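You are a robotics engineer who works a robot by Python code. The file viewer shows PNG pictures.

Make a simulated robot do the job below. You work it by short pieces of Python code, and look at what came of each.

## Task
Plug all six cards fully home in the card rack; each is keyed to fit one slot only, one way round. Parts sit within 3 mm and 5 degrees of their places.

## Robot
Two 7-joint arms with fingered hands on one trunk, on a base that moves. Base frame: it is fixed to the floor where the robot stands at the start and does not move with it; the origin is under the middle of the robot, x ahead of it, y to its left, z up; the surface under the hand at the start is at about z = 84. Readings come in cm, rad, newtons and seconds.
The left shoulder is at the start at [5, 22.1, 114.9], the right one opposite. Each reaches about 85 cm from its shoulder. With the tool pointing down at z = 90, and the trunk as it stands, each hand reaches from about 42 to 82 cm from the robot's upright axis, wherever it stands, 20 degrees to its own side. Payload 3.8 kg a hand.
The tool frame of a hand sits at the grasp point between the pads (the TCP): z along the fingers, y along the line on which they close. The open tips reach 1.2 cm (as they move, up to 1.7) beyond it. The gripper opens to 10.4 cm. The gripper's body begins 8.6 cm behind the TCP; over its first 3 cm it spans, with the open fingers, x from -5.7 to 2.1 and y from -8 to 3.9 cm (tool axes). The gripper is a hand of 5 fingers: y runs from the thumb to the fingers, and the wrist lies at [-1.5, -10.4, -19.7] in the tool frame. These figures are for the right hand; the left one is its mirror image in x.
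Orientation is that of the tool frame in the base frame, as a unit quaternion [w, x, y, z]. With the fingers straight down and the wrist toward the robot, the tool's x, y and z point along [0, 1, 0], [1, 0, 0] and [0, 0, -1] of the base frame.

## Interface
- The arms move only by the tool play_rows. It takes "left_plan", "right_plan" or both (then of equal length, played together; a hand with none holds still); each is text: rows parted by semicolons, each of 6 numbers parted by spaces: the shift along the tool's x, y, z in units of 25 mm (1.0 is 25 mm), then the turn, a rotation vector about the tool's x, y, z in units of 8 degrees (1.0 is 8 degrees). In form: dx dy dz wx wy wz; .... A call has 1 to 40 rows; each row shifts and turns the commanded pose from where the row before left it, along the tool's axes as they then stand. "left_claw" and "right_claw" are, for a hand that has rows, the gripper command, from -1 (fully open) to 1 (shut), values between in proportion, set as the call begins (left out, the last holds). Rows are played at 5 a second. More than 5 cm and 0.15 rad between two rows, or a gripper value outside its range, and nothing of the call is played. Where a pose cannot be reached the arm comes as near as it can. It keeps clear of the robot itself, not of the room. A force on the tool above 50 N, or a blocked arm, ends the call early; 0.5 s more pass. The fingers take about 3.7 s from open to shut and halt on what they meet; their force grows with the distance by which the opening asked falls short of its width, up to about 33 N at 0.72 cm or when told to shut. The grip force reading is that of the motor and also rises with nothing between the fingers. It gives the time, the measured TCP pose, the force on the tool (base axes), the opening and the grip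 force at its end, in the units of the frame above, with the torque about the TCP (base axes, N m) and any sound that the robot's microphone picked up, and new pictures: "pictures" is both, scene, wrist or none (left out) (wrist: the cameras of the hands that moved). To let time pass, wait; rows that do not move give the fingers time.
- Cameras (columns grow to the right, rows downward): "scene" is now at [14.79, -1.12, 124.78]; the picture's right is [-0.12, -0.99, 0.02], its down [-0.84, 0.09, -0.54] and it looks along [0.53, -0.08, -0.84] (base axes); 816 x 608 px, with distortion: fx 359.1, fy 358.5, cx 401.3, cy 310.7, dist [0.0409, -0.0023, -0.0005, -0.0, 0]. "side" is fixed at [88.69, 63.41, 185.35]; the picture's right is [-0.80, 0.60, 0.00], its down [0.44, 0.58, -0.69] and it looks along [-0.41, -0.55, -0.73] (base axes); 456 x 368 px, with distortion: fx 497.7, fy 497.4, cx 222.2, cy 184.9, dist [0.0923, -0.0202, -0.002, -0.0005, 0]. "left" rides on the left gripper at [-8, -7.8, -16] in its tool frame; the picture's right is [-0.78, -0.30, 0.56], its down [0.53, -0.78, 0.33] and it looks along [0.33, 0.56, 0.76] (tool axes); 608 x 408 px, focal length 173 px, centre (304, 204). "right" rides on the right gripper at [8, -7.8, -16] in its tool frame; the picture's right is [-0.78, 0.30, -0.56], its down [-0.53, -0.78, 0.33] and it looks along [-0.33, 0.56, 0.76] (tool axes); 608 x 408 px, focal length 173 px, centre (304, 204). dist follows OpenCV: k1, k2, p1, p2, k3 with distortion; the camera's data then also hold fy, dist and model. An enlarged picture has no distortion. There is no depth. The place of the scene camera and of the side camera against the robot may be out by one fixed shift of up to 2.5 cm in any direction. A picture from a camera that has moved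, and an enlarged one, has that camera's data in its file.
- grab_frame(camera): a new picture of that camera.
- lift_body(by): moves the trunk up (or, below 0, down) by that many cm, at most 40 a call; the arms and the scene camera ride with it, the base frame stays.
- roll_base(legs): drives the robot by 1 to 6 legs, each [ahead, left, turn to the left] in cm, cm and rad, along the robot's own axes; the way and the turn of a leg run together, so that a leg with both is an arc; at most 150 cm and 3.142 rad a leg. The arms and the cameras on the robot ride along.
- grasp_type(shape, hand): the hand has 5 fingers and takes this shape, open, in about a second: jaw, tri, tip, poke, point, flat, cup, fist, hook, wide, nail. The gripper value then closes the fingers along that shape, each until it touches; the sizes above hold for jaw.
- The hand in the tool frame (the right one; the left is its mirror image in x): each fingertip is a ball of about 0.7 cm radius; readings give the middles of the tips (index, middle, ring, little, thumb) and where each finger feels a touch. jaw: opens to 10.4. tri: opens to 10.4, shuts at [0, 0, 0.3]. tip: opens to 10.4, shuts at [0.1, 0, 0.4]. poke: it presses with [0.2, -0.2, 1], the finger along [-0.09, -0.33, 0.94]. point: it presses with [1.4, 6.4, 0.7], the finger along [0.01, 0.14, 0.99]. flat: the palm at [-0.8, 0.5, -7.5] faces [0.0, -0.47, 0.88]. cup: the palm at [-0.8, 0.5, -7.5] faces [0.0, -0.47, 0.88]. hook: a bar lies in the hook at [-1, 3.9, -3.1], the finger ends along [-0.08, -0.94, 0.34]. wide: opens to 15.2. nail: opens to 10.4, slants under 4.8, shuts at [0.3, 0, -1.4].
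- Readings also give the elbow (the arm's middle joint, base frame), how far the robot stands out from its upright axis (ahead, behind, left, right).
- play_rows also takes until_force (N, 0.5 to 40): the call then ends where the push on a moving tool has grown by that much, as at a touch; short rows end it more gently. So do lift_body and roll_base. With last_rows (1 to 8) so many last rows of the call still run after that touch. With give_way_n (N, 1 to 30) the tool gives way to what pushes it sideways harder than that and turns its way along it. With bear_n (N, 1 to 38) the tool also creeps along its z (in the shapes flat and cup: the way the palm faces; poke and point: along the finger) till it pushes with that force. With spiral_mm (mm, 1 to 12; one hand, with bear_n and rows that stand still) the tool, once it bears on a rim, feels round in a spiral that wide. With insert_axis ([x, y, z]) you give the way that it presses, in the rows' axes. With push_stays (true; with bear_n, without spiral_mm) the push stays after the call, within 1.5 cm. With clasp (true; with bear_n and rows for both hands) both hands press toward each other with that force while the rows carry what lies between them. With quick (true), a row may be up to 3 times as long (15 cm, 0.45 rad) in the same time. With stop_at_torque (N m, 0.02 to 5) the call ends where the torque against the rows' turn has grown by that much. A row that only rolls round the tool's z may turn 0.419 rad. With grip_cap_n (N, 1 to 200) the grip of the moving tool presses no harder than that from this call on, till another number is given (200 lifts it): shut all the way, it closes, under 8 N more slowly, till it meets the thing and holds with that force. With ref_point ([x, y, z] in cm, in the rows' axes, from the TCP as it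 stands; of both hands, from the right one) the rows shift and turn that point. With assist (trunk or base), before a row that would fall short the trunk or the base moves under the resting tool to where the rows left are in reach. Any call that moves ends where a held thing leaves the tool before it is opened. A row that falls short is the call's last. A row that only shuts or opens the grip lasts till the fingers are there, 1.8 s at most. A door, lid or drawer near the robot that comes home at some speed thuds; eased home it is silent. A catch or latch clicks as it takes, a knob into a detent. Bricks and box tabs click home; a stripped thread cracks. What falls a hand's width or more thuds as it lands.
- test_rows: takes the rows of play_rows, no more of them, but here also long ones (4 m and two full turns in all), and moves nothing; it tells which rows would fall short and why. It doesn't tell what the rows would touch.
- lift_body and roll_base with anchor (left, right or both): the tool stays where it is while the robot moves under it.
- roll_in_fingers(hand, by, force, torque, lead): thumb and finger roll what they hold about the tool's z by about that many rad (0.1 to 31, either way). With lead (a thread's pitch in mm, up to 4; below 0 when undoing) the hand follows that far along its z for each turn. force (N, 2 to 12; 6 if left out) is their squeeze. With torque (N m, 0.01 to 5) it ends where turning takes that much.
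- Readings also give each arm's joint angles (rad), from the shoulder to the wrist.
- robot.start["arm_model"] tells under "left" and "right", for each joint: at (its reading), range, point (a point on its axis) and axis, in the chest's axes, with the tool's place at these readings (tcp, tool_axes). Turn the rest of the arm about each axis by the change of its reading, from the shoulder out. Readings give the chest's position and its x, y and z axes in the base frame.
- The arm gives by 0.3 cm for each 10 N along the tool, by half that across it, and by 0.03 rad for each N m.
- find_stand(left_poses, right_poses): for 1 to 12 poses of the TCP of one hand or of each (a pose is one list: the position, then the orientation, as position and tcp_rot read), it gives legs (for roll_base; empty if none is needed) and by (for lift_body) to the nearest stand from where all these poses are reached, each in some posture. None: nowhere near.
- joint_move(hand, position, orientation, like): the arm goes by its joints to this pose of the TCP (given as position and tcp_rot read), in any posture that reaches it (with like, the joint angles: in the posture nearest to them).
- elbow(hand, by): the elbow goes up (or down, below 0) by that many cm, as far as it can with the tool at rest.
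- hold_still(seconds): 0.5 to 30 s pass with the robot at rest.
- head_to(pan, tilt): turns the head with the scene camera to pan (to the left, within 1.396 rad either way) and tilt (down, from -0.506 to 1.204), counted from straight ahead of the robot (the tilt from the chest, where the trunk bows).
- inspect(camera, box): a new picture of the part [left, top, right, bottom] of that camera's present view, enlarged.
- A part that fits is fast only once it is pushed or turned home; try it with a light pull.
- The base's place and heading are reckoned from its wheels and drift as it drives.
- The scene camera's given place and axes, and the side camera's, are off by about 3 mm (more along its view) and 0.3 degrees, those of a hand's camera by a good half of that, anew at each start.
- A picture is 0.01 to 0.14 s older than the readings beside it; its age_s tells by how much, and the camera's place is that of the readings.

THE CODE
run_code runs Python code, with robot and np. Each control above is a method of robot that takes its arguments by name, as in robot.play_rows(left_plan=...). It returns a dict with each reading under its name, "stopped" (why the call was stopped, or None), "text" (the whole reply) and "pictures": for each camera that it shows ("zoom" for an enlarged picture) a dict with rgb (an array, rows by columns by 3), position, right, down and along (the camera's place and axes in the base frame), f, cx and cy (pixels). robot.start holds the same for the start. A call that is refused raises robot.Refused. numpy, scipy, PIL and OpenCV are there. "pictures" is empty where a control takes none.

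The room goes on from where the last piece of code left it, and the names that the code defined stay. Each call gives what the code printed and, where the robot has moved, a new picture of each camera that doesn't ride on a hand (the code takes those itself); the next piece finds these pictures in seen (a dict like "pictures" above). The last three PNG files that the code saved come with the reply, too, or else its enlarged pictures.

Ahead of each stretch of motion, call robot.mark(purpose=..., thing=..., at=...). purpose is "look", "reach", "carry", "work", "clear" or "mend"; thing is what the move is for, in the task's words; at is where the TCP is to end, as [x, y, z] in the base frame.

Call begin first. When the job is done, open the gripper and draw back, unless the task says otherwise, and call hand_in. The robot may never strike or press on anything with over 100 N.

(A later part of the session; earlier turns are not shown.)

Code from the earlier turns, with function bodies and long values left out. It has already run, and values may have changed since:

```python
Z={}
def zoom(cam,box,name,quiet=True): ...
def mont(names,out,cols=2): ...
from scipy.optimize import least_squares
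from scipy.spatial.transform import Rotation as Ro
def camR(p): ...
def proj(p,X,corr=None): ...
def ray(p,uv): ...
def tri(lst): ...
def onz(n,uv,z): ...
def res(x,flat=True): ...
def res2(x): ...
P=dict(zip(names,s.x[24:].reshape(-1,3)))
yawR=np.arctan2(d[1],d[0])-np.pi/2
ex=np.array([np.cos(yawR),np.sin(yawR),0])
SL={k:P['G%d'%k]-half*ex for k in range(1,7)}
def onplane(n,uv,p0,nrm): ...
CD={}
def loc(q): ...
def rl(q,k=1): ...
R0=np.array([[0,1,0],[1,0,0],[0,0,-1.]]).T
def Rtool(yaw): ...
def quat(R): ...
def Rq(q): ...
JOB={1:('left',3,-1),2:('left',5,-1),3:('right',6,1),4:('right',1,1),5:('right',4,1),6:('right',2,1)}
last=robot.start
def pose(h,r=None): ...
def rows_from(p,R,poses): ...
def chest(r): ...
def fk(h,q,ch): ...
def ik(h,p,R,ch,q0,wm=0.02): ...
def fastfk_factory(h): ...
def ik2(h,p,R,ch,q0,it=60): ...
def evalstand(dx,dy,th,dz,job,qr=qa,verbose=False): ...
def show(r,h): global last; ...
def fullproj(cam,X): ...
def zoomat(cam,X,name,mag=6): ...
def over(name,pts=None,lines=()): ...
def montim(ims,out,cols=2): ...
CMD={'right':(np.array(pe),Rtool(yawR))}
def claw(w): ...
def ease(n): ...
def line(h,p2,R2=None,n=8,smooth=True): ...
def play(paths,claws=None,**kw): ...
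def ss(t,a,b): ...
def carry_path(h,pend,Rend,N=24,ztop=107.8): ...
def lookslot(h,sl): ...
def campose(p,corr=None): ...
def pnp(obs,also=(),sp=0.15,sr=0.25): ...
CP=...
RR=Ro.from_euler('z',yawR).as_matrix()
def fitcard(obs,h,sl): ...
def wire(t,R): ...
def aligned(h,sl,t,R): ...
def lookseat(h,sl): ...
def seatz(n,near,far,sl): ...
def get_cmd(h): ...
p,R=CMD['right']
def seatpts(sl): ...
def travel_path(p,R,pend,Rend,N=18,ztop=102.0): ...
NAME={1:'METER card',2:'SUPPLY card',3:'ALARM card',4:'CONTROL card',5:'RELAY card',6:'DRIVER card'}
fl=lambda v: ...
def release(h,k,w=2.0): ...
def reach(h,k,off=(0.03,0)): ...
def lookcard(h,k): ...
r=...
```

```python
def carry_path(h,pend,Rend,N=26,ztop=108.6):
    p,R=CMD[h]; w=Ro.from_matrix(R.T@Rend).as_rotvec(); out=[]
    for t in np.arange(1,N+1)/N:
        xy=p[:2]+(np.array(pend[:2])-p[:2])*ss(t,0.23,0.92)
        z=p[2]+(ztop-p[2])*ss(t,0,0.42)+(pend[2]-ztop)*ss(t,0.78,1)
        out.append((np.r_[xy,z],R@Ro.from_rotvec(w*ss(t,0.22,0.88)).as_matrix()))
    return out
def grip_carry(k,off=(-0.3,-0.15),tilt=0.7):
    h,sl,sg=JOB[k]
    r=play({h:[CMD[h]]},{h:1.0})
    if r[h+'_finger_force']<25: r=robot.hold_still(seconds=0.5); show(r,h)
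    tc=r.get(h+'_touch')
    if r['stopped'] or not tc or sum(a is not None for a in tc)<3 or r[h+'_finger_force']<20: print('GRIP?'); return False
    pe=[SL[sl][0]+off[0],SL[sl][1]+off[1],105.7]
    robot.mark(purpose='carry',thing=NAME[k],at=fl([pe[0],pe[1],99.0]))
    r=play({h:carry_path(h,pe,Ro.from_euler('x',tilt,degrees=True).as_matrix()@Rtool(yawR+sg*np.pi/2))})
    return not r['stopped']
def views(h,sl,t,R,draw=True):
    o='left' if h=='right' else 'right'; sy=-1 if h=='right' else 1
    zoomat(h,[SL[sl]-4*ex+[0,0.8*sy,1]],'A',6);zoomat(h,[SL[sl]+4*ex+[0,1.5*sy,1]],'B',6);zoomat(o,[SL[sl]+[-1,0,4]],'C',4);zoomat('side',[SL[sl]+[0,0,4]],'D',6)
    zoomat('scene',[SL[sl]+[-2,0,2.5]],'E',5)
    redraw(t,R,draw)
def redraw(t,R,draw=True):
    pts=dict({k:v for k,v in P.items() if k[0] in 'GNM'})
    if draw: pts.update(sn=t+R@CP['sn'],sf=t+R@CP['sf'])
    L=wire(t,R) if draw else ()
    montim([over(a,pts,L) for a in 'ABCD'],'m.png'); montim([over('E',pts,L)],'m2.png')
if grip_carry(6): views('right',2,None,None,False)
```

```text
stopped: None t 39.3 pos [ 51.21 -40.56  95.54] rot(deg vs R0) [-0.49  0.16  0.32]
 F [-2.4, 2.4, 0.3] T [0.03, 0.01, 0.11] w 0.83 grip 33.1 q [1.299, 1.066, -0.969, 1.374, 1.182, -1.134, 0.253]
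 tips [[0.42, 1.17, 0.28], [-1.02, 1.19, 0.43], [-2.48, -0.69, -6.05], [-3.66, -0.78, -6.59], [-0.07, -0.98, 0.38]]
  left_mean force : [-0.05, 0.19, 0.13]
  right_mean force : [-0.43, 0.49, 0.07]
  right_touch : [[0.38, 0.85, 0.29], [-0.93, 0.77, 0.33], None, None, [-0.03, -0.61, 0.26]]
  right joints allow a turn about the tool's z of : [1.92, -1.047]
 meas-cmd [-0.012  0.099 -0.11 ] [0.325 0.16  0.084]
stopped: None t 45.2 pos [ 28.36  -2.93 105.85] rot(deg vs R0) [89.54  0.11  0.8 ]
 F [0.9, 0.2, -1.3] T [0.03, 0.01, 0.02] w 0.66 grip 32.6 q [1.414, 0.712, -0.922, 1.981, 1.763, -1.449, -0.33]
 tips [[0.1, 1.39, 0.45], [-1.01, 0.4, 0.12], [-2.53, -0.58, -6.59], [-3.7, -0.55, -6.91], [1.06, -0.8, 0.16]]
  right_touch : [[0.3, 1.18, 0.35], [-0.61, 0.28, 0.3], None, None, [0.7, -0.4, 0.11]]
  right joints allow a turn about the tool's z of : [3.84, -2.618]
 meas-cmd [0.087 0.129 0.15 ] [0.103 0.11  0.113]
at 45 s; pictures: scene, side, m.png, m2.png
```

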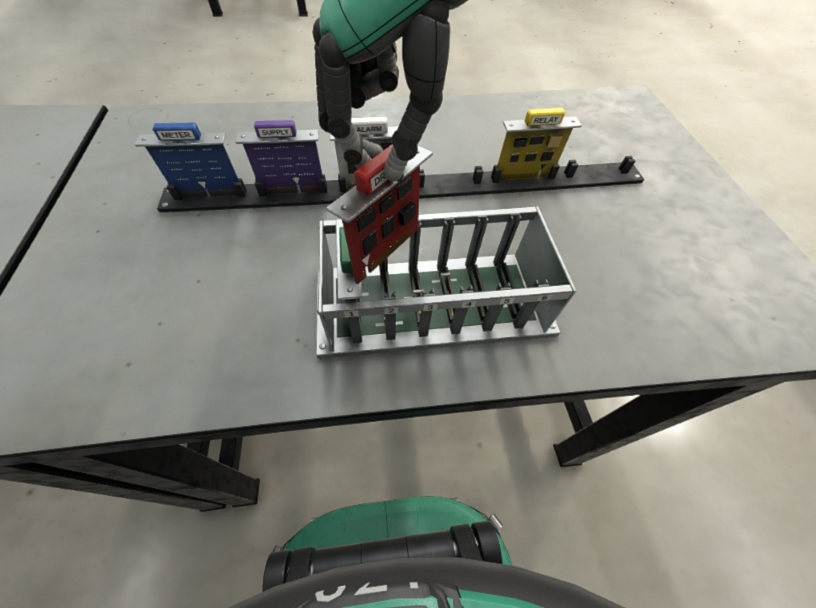

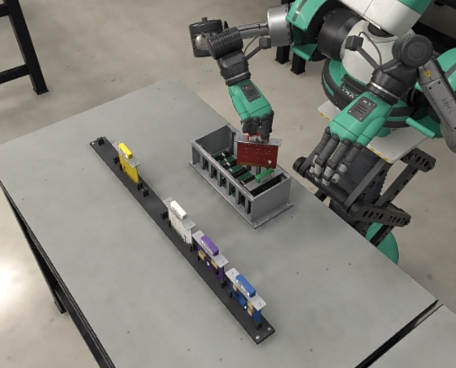

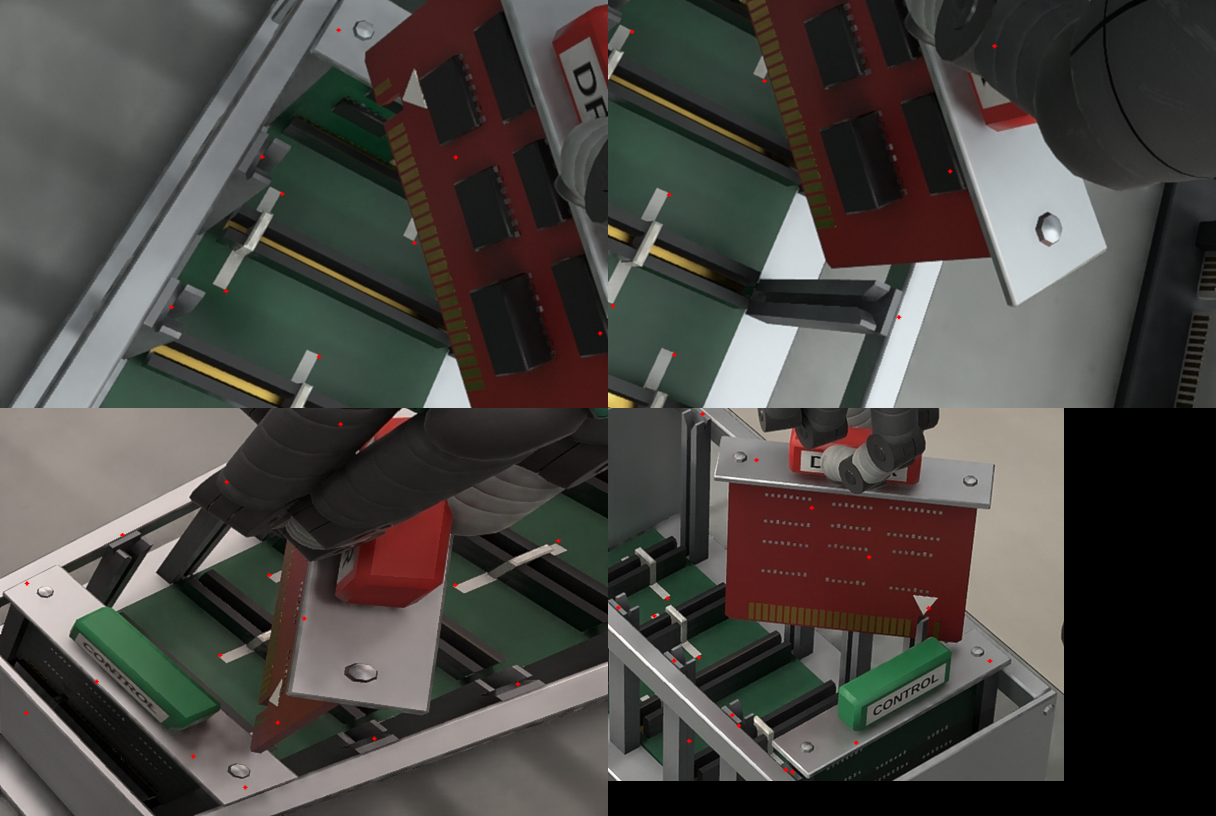

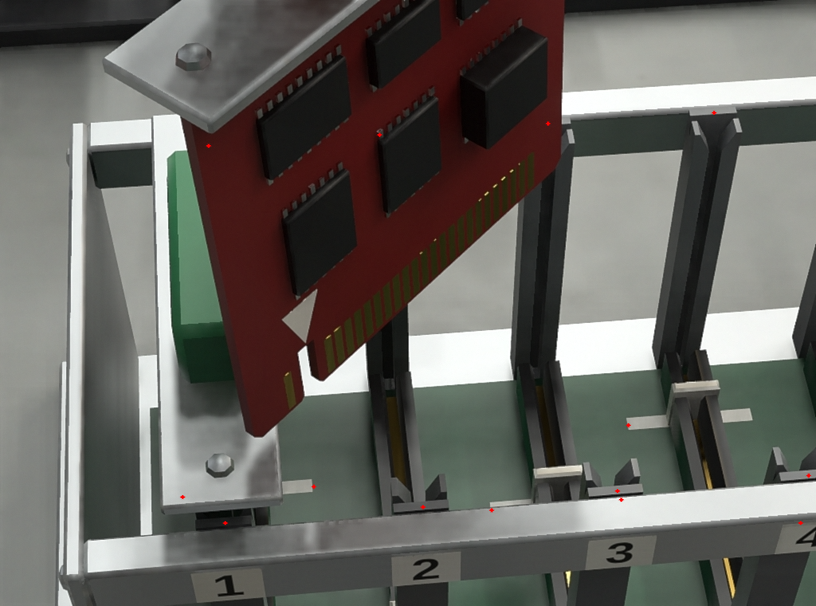

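```python
pnp({'A':{'M2l':(275,189),'M2r':(219,286),'M3l':(312,353),'N2':(254,152),'N3':(164,302)},'B':{'G3':(283,312),'M3l':(54,191),'M4l':(59,351)}})
def fitcard(obs,h,sl):
    p0=pose(h)[0]-[0,0,1.45]
    def T(x): return p0+x[:3],RR@Ro.from_rotvec(x[3:]).as_matrix()
    def f(x):
        t,R=T(x); r=[]
        for n,o in obs.items():
            for k,uv in o.items(): r+=list((proj(Z[n],t+R@np.array(CP[k]))-np.array(uv)-0.5)/(1 if k[0]=='s' else 2))
        return np.r_[r,x[:3]/1,x[3:]/1]
    s=least_squares(f,np.zeros(6),loss='soft_l1',f_scale=2); t,R=T(s.x)
    i=0
    for n,o in obs.items():
        for k in o: print(n,k,s.fun[i:i+2].round(1),end=' | '); i+=2
    print('\ncard top',rl(t,sl),'rot',np.degrees(s.x[3:]))
    print('bottom near',rl(t+R@[-5,0,-9.42],sl),'far',rl(t+R@[5,0,-9.42],sl))
    return t,R
for k in CP:
    if k[1]=='u': CP[k]=(CP[k][0],CP[k][1],-9.02)
    if k[1]=='l': CP[k]=(np.sign(CP[k][0])*4.6,CP[k][1],-9.42)
ct,cR=fitcard({'B':{'sf':(440,229),'fuR':(222,268)},'A':{'nuR':(366,52)},'C':{'sn':(361,264),'pnL':(288,285)},'D':{'sf':(132,49),'sn':(362,73)},'E':{'sn':(193,56),'nuR':(261,437),'nuL':(246,432)}},'right',2)
pa,Ra=aligned('right',2,ct,cR); print(pa,np.degrees(Ro.from_matrix(Ra@R0.T).as_euler('zyx')))
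print(robot.test_rows(right_plan=rows_from(*CMD['right'],[(pa,Ra),(pa-[0,0,10],Ra)]))['text'])
redraw(ct,cR)
zoomat('scene',[CD[5][0]-[0,4,4]],'F',4); montim([over('F')],'m3.png')
```

```text
pnp right rms 0.48 max 0.96 [0.08  0.104 0.139] [ 0.081  0.031 -0.045] base shift [ 0.101 -0.048  0.034]
B sf [ 0.5 -0.5] | B fuR [-0.5  0.5] | A nuR [-0.7 -1. ] | C sn [-1.4 -5.7] | C pnL [ 1.5 -2.3] | D sf [ 1.  -0.7] | D sn [ 1.1 -0.4] | E sn [0.8 1.1] | E nuR [-2.4  0.1] | E nuL [ 0.6 -0.3] | 
card top [ -0.525   0.098 104.461] rot [ -3.128   1.015 -45.491]
bottom near [-4.373  3.266 95.033] far [ 2.636 -3.866 95.079]
[ 28.916  -2.996 105.696] [134.922   0.734   3.685]
every row is in reach
right fingertips at the last pose, as now bent (base frame): [[27.9, -2.0, 95.4], [29.3, -1.9, 95.7], [31.2, -2.0, 102.4], [32.0, -1.2, 102.8], [28.7, -4.3, 95.4]]
at 45 s; pictures: scene, side, m.png, m2.png, m3.png
```

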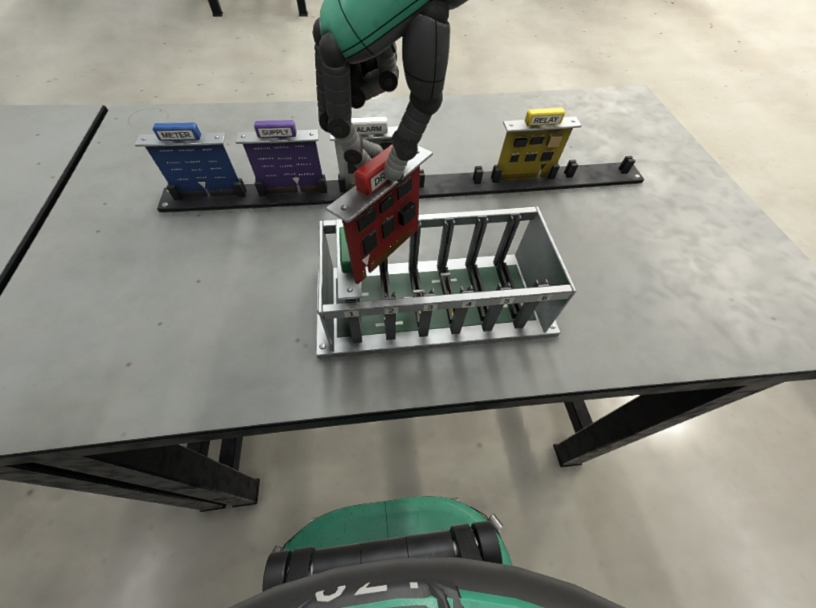

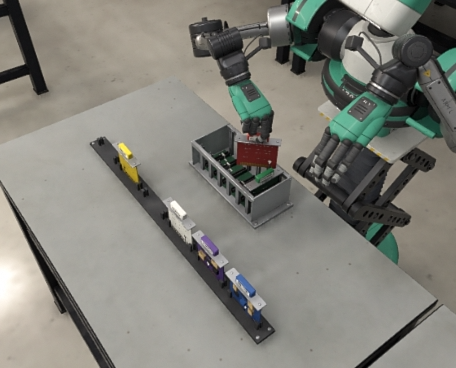

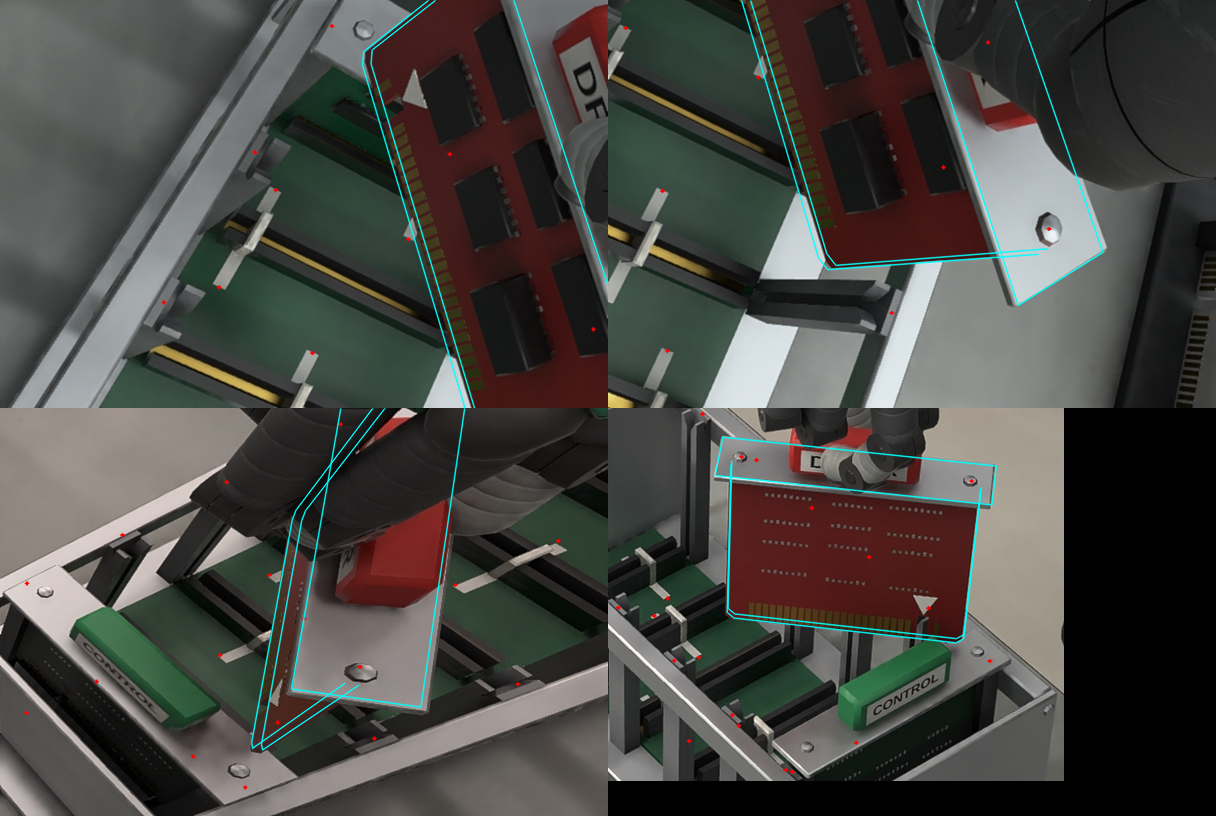

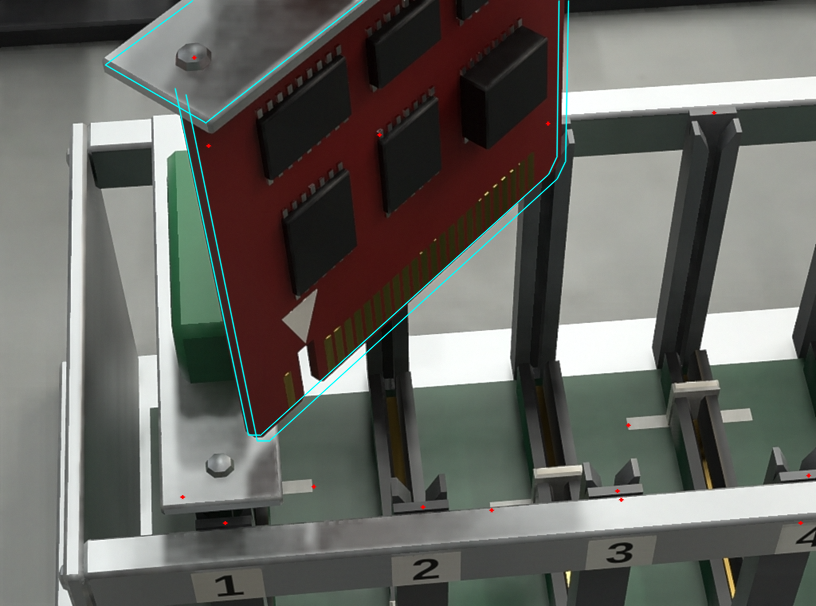

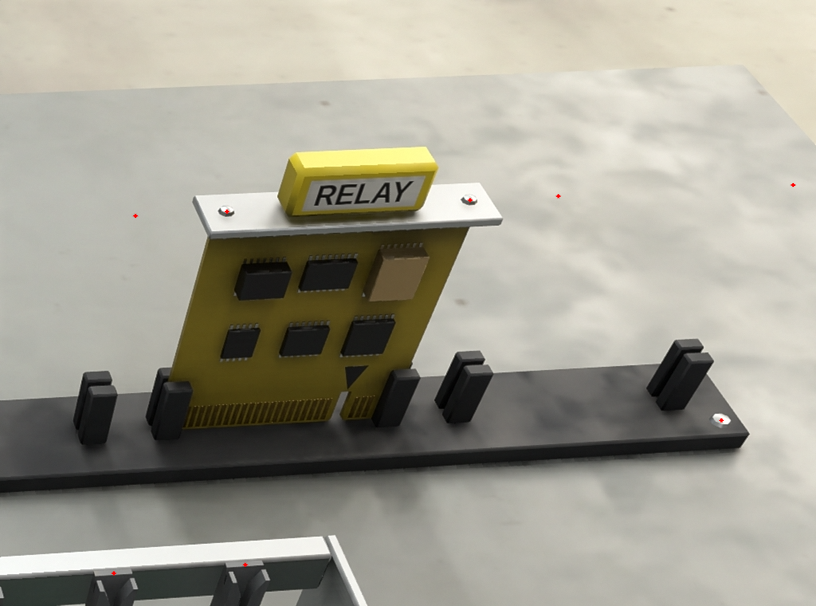

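```python
robot.mark(purpose='mend',thing='DRIVER card',at=fl(pa))
r=play({'right':line('right',pa,Ra,n=10)})
dR=Ra@Ro.from_euler('x',0.7,degrees=True).as_matrix().dot(Rtool(yawR+np.pi/2)).T
views('right',2,np.array([SL[2][0],SL[2][1],ct[2]]),RR,False)
```

```text
stopped: None t 47.8 pos [ 28.95  -3.12 105.75] rot(deg vs R0) [134.69   0.73   3.29]
 F [0.5, -1.6, 1.2] T [-0.09, -0.08, -0.07] w 0.6 grip 32.7 q [1.44, 0.475, -0.927, 1.62, 2.014, -1.808, -1.098]
 tips [[0.98, 1.04, 0.3], [-0.77, 1.31, 0.36], [-2.53, -0.58, -6.59], [-3.7, -0.55, -6.91], [-0.17, -1.0, 0.34]]
  right_touch : [[0.89, 0.74, 0.16], [-0.71, 1.01, 0.28], None, None, [-0.2, -0.68, 0.36]]
  right joints allow a turn about the tool's z of : [4.538, -1.745]
 meas-cmd [ 0.034 -0.124  0.054] [-0.394  0.014 -0.232]
at 48 s; pictures: scene, side, m.png, m2.png
```

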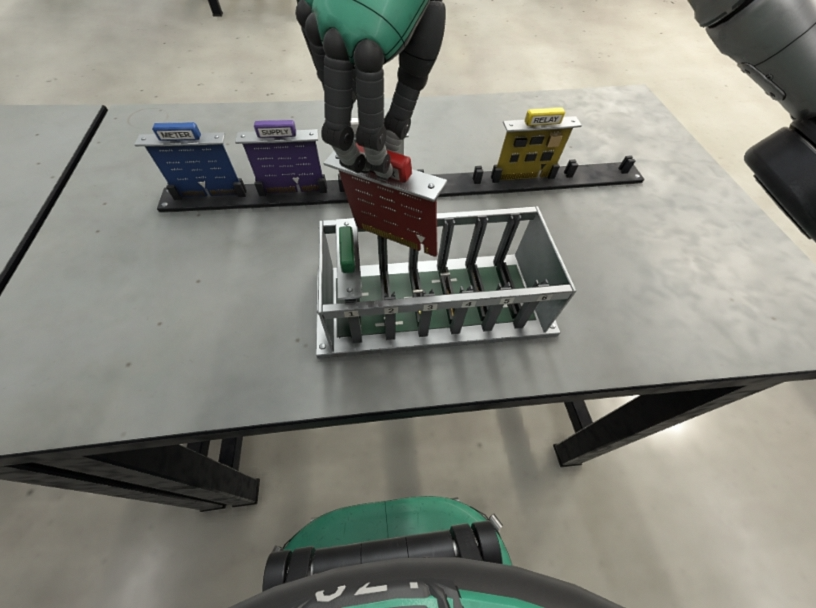

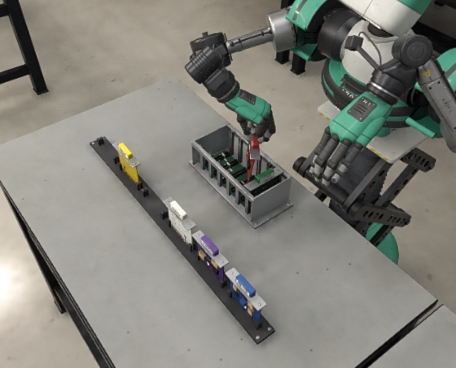

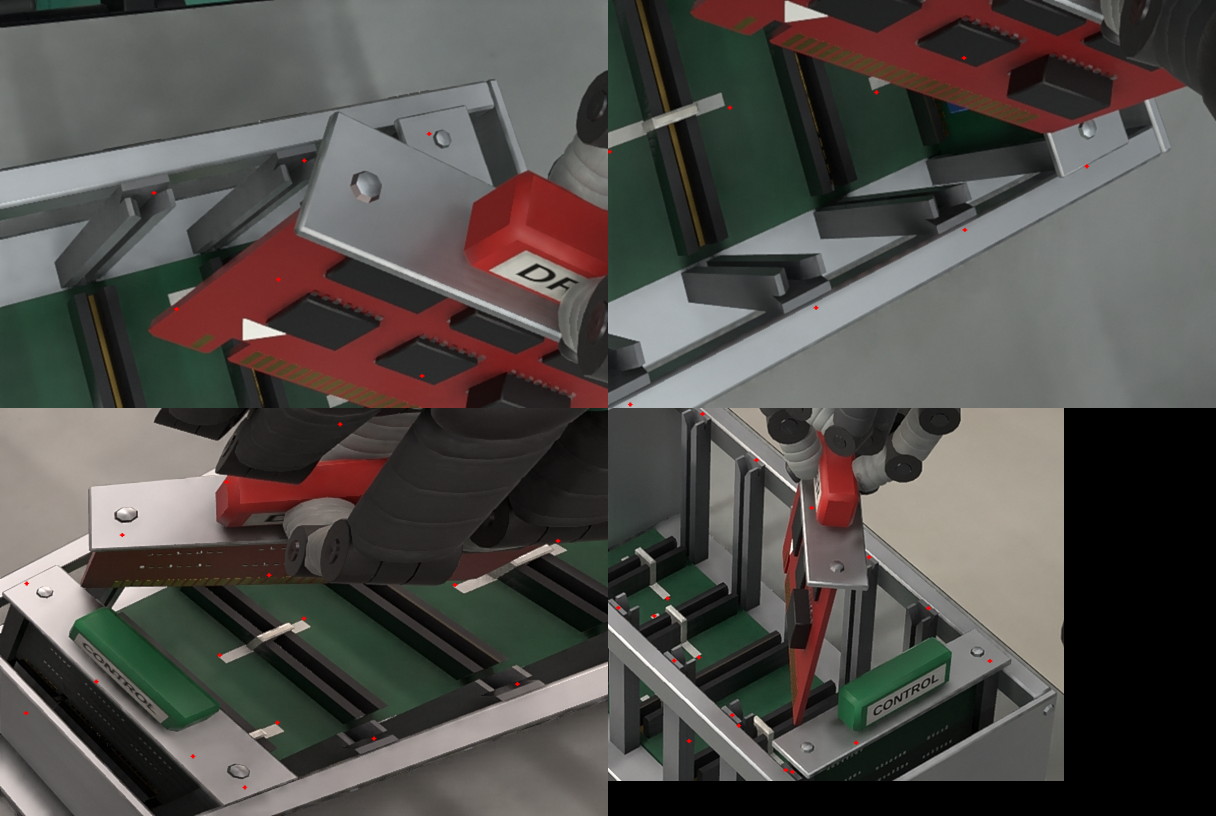

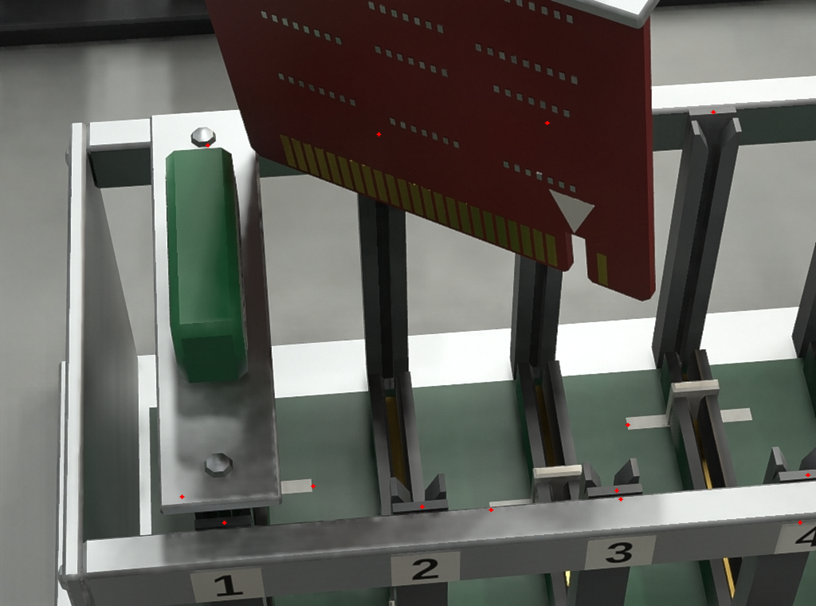

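```python
for k in range(1,7):
    P['Sn%d'%k]=seatpts(k)['a'];P['Sf%d'%k]=seatpts(k)['b']
pnp({'A':{'Sn1':(442,138),'N3':(145,181),'N2':(298,148)},'B':{'Sf1':(480,130),'G2':(348,218),'G3':(207,296),'M3l':(116,100)}})
ct,cR=fitcard({'A':{'sn':(366,186),'nuR':(150,327)},'B':{'fuR':(438,133)},'C':{'sf':(126,106)},'D':{'sf':(229,158),'fuR':(187,316)},'E':{'nlL':(645,300),'nuL':(651,292)}},'right',2)
pa,Ra=aligned('right',2,ct,cR); print(pa,np.degrees(Ro.from_matrix(Ra@R0.T).as_euler('zyx')))
def inhand(h,t,R):
    p,Rt=pose(h); Rn=Rtool(yawR+(1 if h=='right' else -1)*np.pi/2)
    print('in hand: top',Rt.T@(t-p),'rot',np.degrees(Ro.from_matrix(Rt.T@R@RR.T@Rn).as_rotvec()))
inhand('right',ct,cR)
redraw(ct,cR)
```

```text
pnp right rms 2.15 max 5.59 [-0.     0.229  0.091] [-0.005  0.231  0.124] base shift [ 0.201 -0.073 -0.022]
A sn [ 0.6 -0.2] | A nuR [-2.2  3.2] | B fuR [ 2.  -0.9] | C sf [ 0.  -2.7] | D sf [1.2 0.9] | D fuR [-0.3 -0.8] | E nlL [-1.9  0.6] | E nuL [3.5 2.1] | 
card top [  0.576  -0.067 104.224] rot [-9.196 -0.108 54.592]
bottom near [-1.645 -5.404 95.262] far [ 4.159  2.711 94.571]
[ 28.323  -2.93  105.693] [80.775 -6.604 10.641]
in hand: top [-0.191 -0.117  1.529] rot [10.922  5.34  -9.455]
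at 48 s; pictures: m.png, m2.png
```

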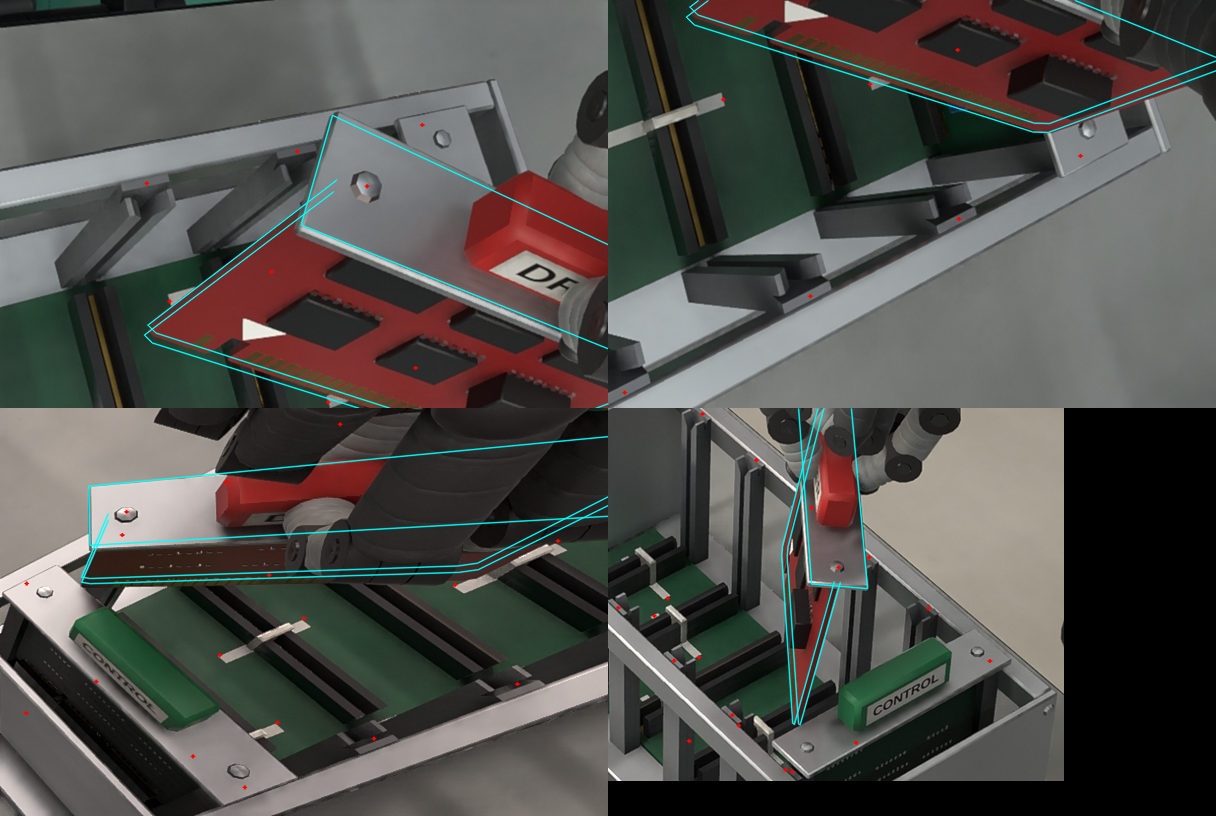

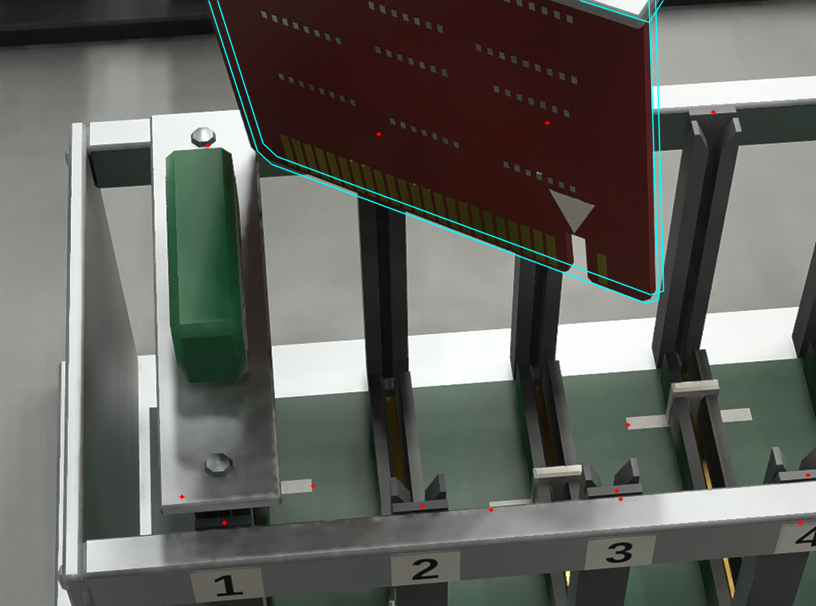

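```python
Rn=Rtool(yawR+np.pi/2)
Rm=Ro.from_rotvec(0.5*Ro.from_matrix(Ra@Rn.T).as_rotvec()).as_matrix()@Rn
r=play({'right':line('right',[28.35,-3.0,106.0],Rm,n=12)},grip_cap_n=12)
views('right',2,None,None,False)
```

```text
stopped: None t 50.7 pos [ 28.28  -3.02 106.02] rot(deg vs R0) [85.1  -3.1   5.37]
 F [0.3, 0.1, -0.7] T [-0.01, 0.02, 0.0] w 0.8 grip 12.0 q [1.375, 0.794, -0.901, 2.073, 1.724, -1.325, -0.279]
 tips [[0.89, 1.2, 0.35], [-0.88, 1.07, 0.34], [-2.53, -0.58, -6.59], [-3.7, -0.55, -6.91], [-0.04, -1.24, 0.35]]
  right_touch : [[0.87, 0.68, 0.29], [-0.85, 0.78, 0.3], None, None, [-0.01, -0.6, 0.33]]
  right joints allow a turn about the tool's z of : [3.665, -2.793]
 meas-cmd [-0.07 -0.02  0.02] [-0.07  -0.012  0.14 ]
at 51 s; pictures: scene, side, m.png, m2.png
```

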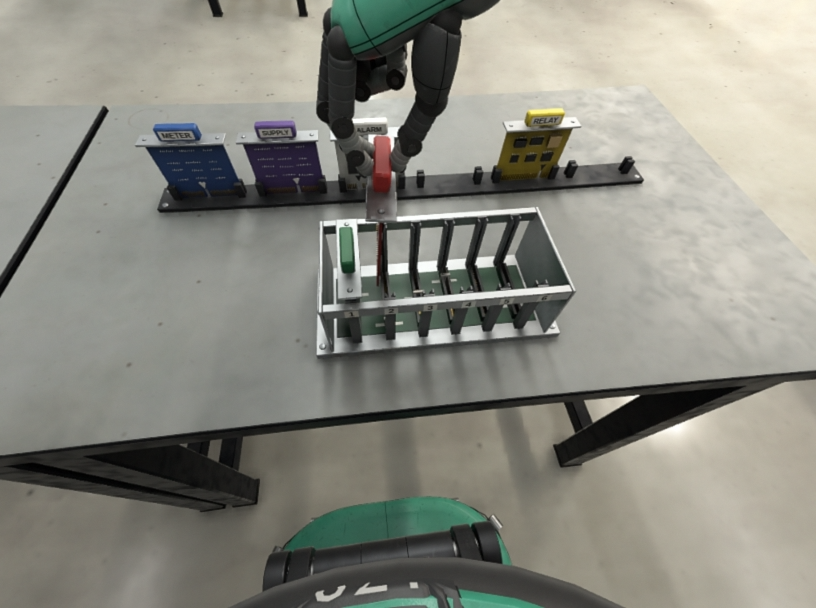

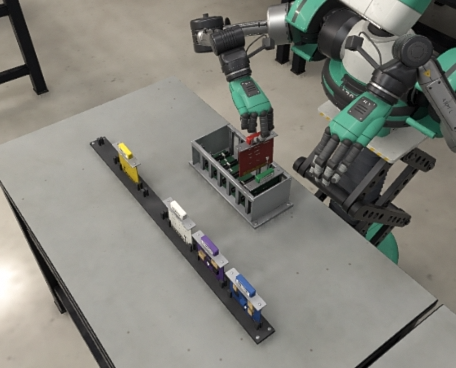

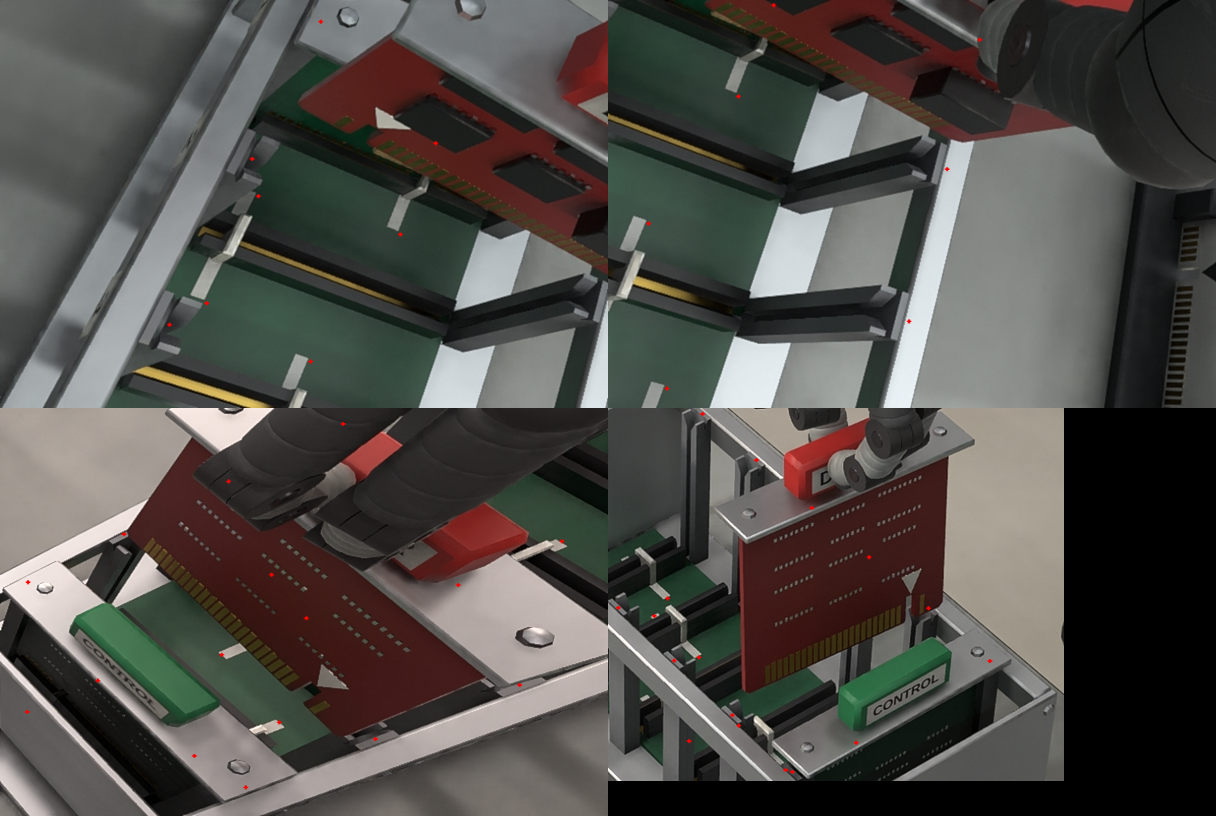

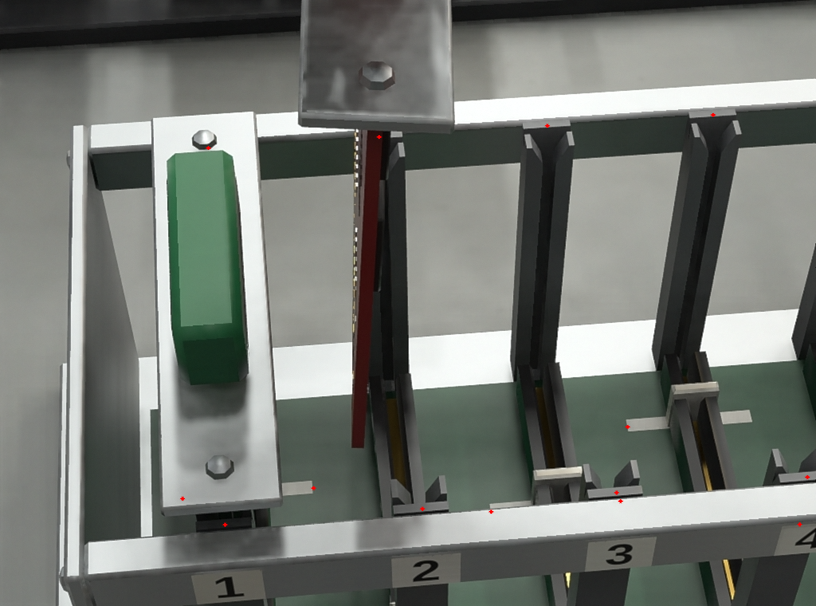

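```python
pnp({'A':{'N2':(244,154),'N3':(161,320),'M2r':(197,297),'M3l':(302,357),'M1r':(394,228),'Sn1':(348,17)},'B':{'G2':(331,164),'G3':(293,316),'M3l':(32,219),'M4l':(50,384)}})
pnp({'C':{'Sf1':(45,180),'Sn1':(239,358),'N2':(374,333)}})
ct,cR=fitcard({'A':{'sn':(471,6),'nuR':(299,101)},'B':{'fuR':(351,141)},'C':{'sn':(534,228),'nuL':(336,328),'fuL':(127,122)},'D':{'sf':(142,105),'sn':(332,23),'fuL':(138,283)},'E':{'sn':(377,74),'nu0':(357,447)}},'right',2)
pa,Ra=aligned('right',2,ct,cR); print(pa,np.degrees(Ro.from_matrix(Ra@R0.T).as_euler('zyx')))
inhand('right',ct,cR)
redraw(ct,cR)
```

```text
pnp right rms 1.02 max 3.08 [0.053 0.04  0.192] [-0.111  0.129 -0.016] base shift [0.066 0.018 0.006]
pnp left rms 0.9 max 1.83 [-0.31   0.005 -0.21 ] [ 0.099  0.14  -0.013] base shift [0.039 0.114 0.164]
A sn [4.5 0.4] | A nuR [ 0.7 -0.3] | B fuR [2.4 0.2] | C sn [0.2 2. ] | C nuL [3.1 1.2] | C fuL [0.3 0.5] | D sf [-0.9  0.6] | D sn [0.6 0.1] | D fuL [ 0.4 -0.7] | E sn [0.7 1.3] | E nu0 [-0.3 -0.4] | 
card top [  0.012   0.153 104.605] rot [ 4.233  0.158 -4.868]
bottom near [-4.966  1.272 95.241] far [ 4.998  0.425 95.182]
[ 28.35   -3.069 106.014] [89.828 -2.925  1.456]
in hand: top [-0.217  0.15   1.448] rot [1.409 2.921 0.504]
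at 51 s; pictures: m.png, m2.png
```

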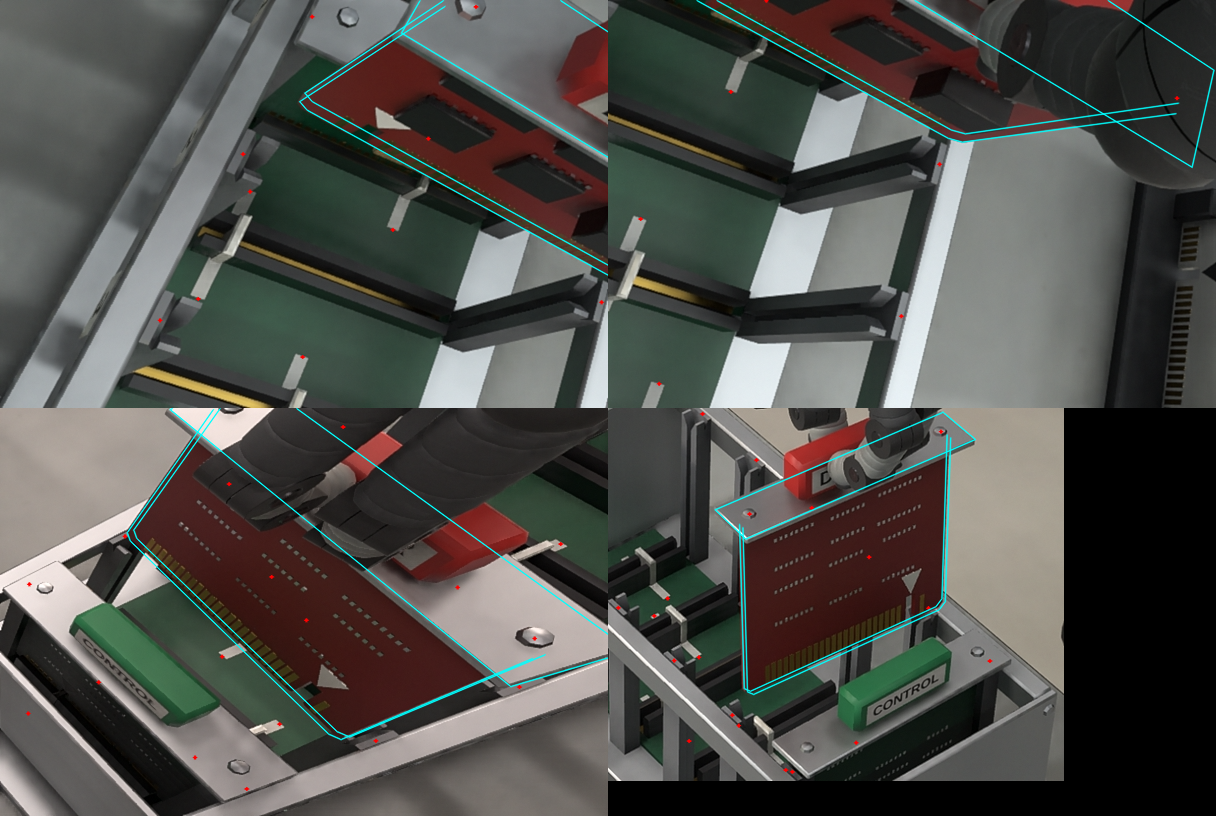

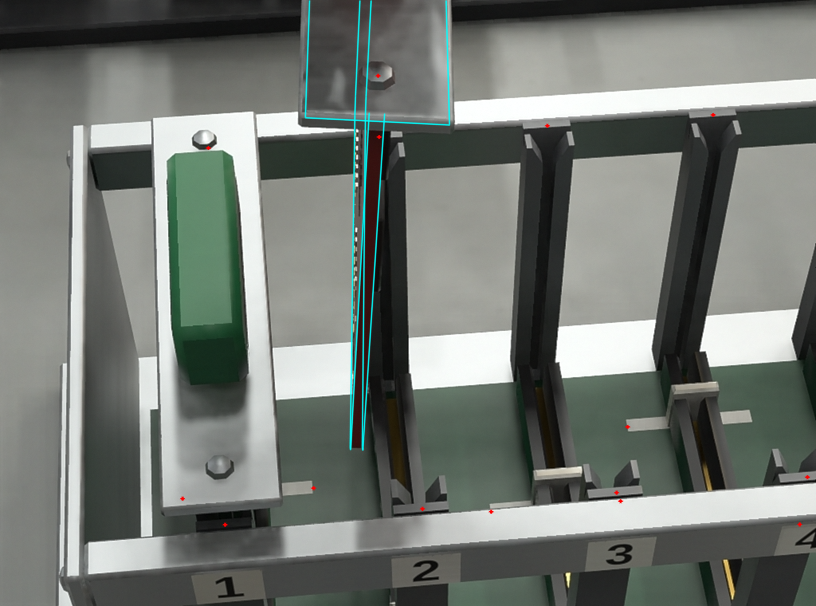

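```python
def enter(h,sl,pa,Ra,ct):
    gap=ct[2]-9.42-93.88
    d0=max(0.0,gap-0.5)
    path=line(h,pa-[0,0,d0],Ra,n=4)+[(pa-[0,0,d0+d],Ra) for d in (0.3,0.7,1.1,1.6,2.1,2.6,3.1)]
    r=play({h:path},until_force=5)
    zoomat(h,[SL[sl]+[0,0,1]],'a',3.5);zoomat('scene',[SL[sl]+[-2,0,2]],'b',4.5);zoomat('side',[SL[sl]+[0,0,2]],'c',6);zoomat('left' if h=='right' else 'right',[SL[sl]+[0,0,1]],'d',4)
    montim([Z[a]['rgb'] for a in 'abcd'],'m.png')
    return r
robot.mark(purpose='carry',thing='DRIVER card',at=fl([pa[0],pa[1],99]))
r=enter('right',2,pa,Ra,ct)
```

```text
stopped: None t 53.3 pos [ 28.37  -2.92 102.11] rot(deg vs R0) [89.81 -2.98  1.6 ]
 F [-0.3, 0.2, -0.8] T [0.01, 0.0, 0.01] w 0.8 grip 12.2 q [1.335, 0.77, -0.958, 2.054, 1.688, -1.351, -0.377]
 tips [[0.89, 1.2, 0.35], [-0.86, 1.22, 0.25], [-2.53, -0.58, -6.59], [-3.7, -0.55, -6.91], [-0.04, -1.24, 0.35]]
  right_touch : [[0.87, 0.69, 0.29], [-0.83, 0.77, 0.26], None, None, [-0.02, -0.69, 0.42]]
  right joints allow a turn about the tool's z of : [3.665, -2.793]
 meas-cmd [0.02  0.149 0.001] [ 0.144 -0.056 -0.017]
at 53 s; pictures: scene, side, m.png
```

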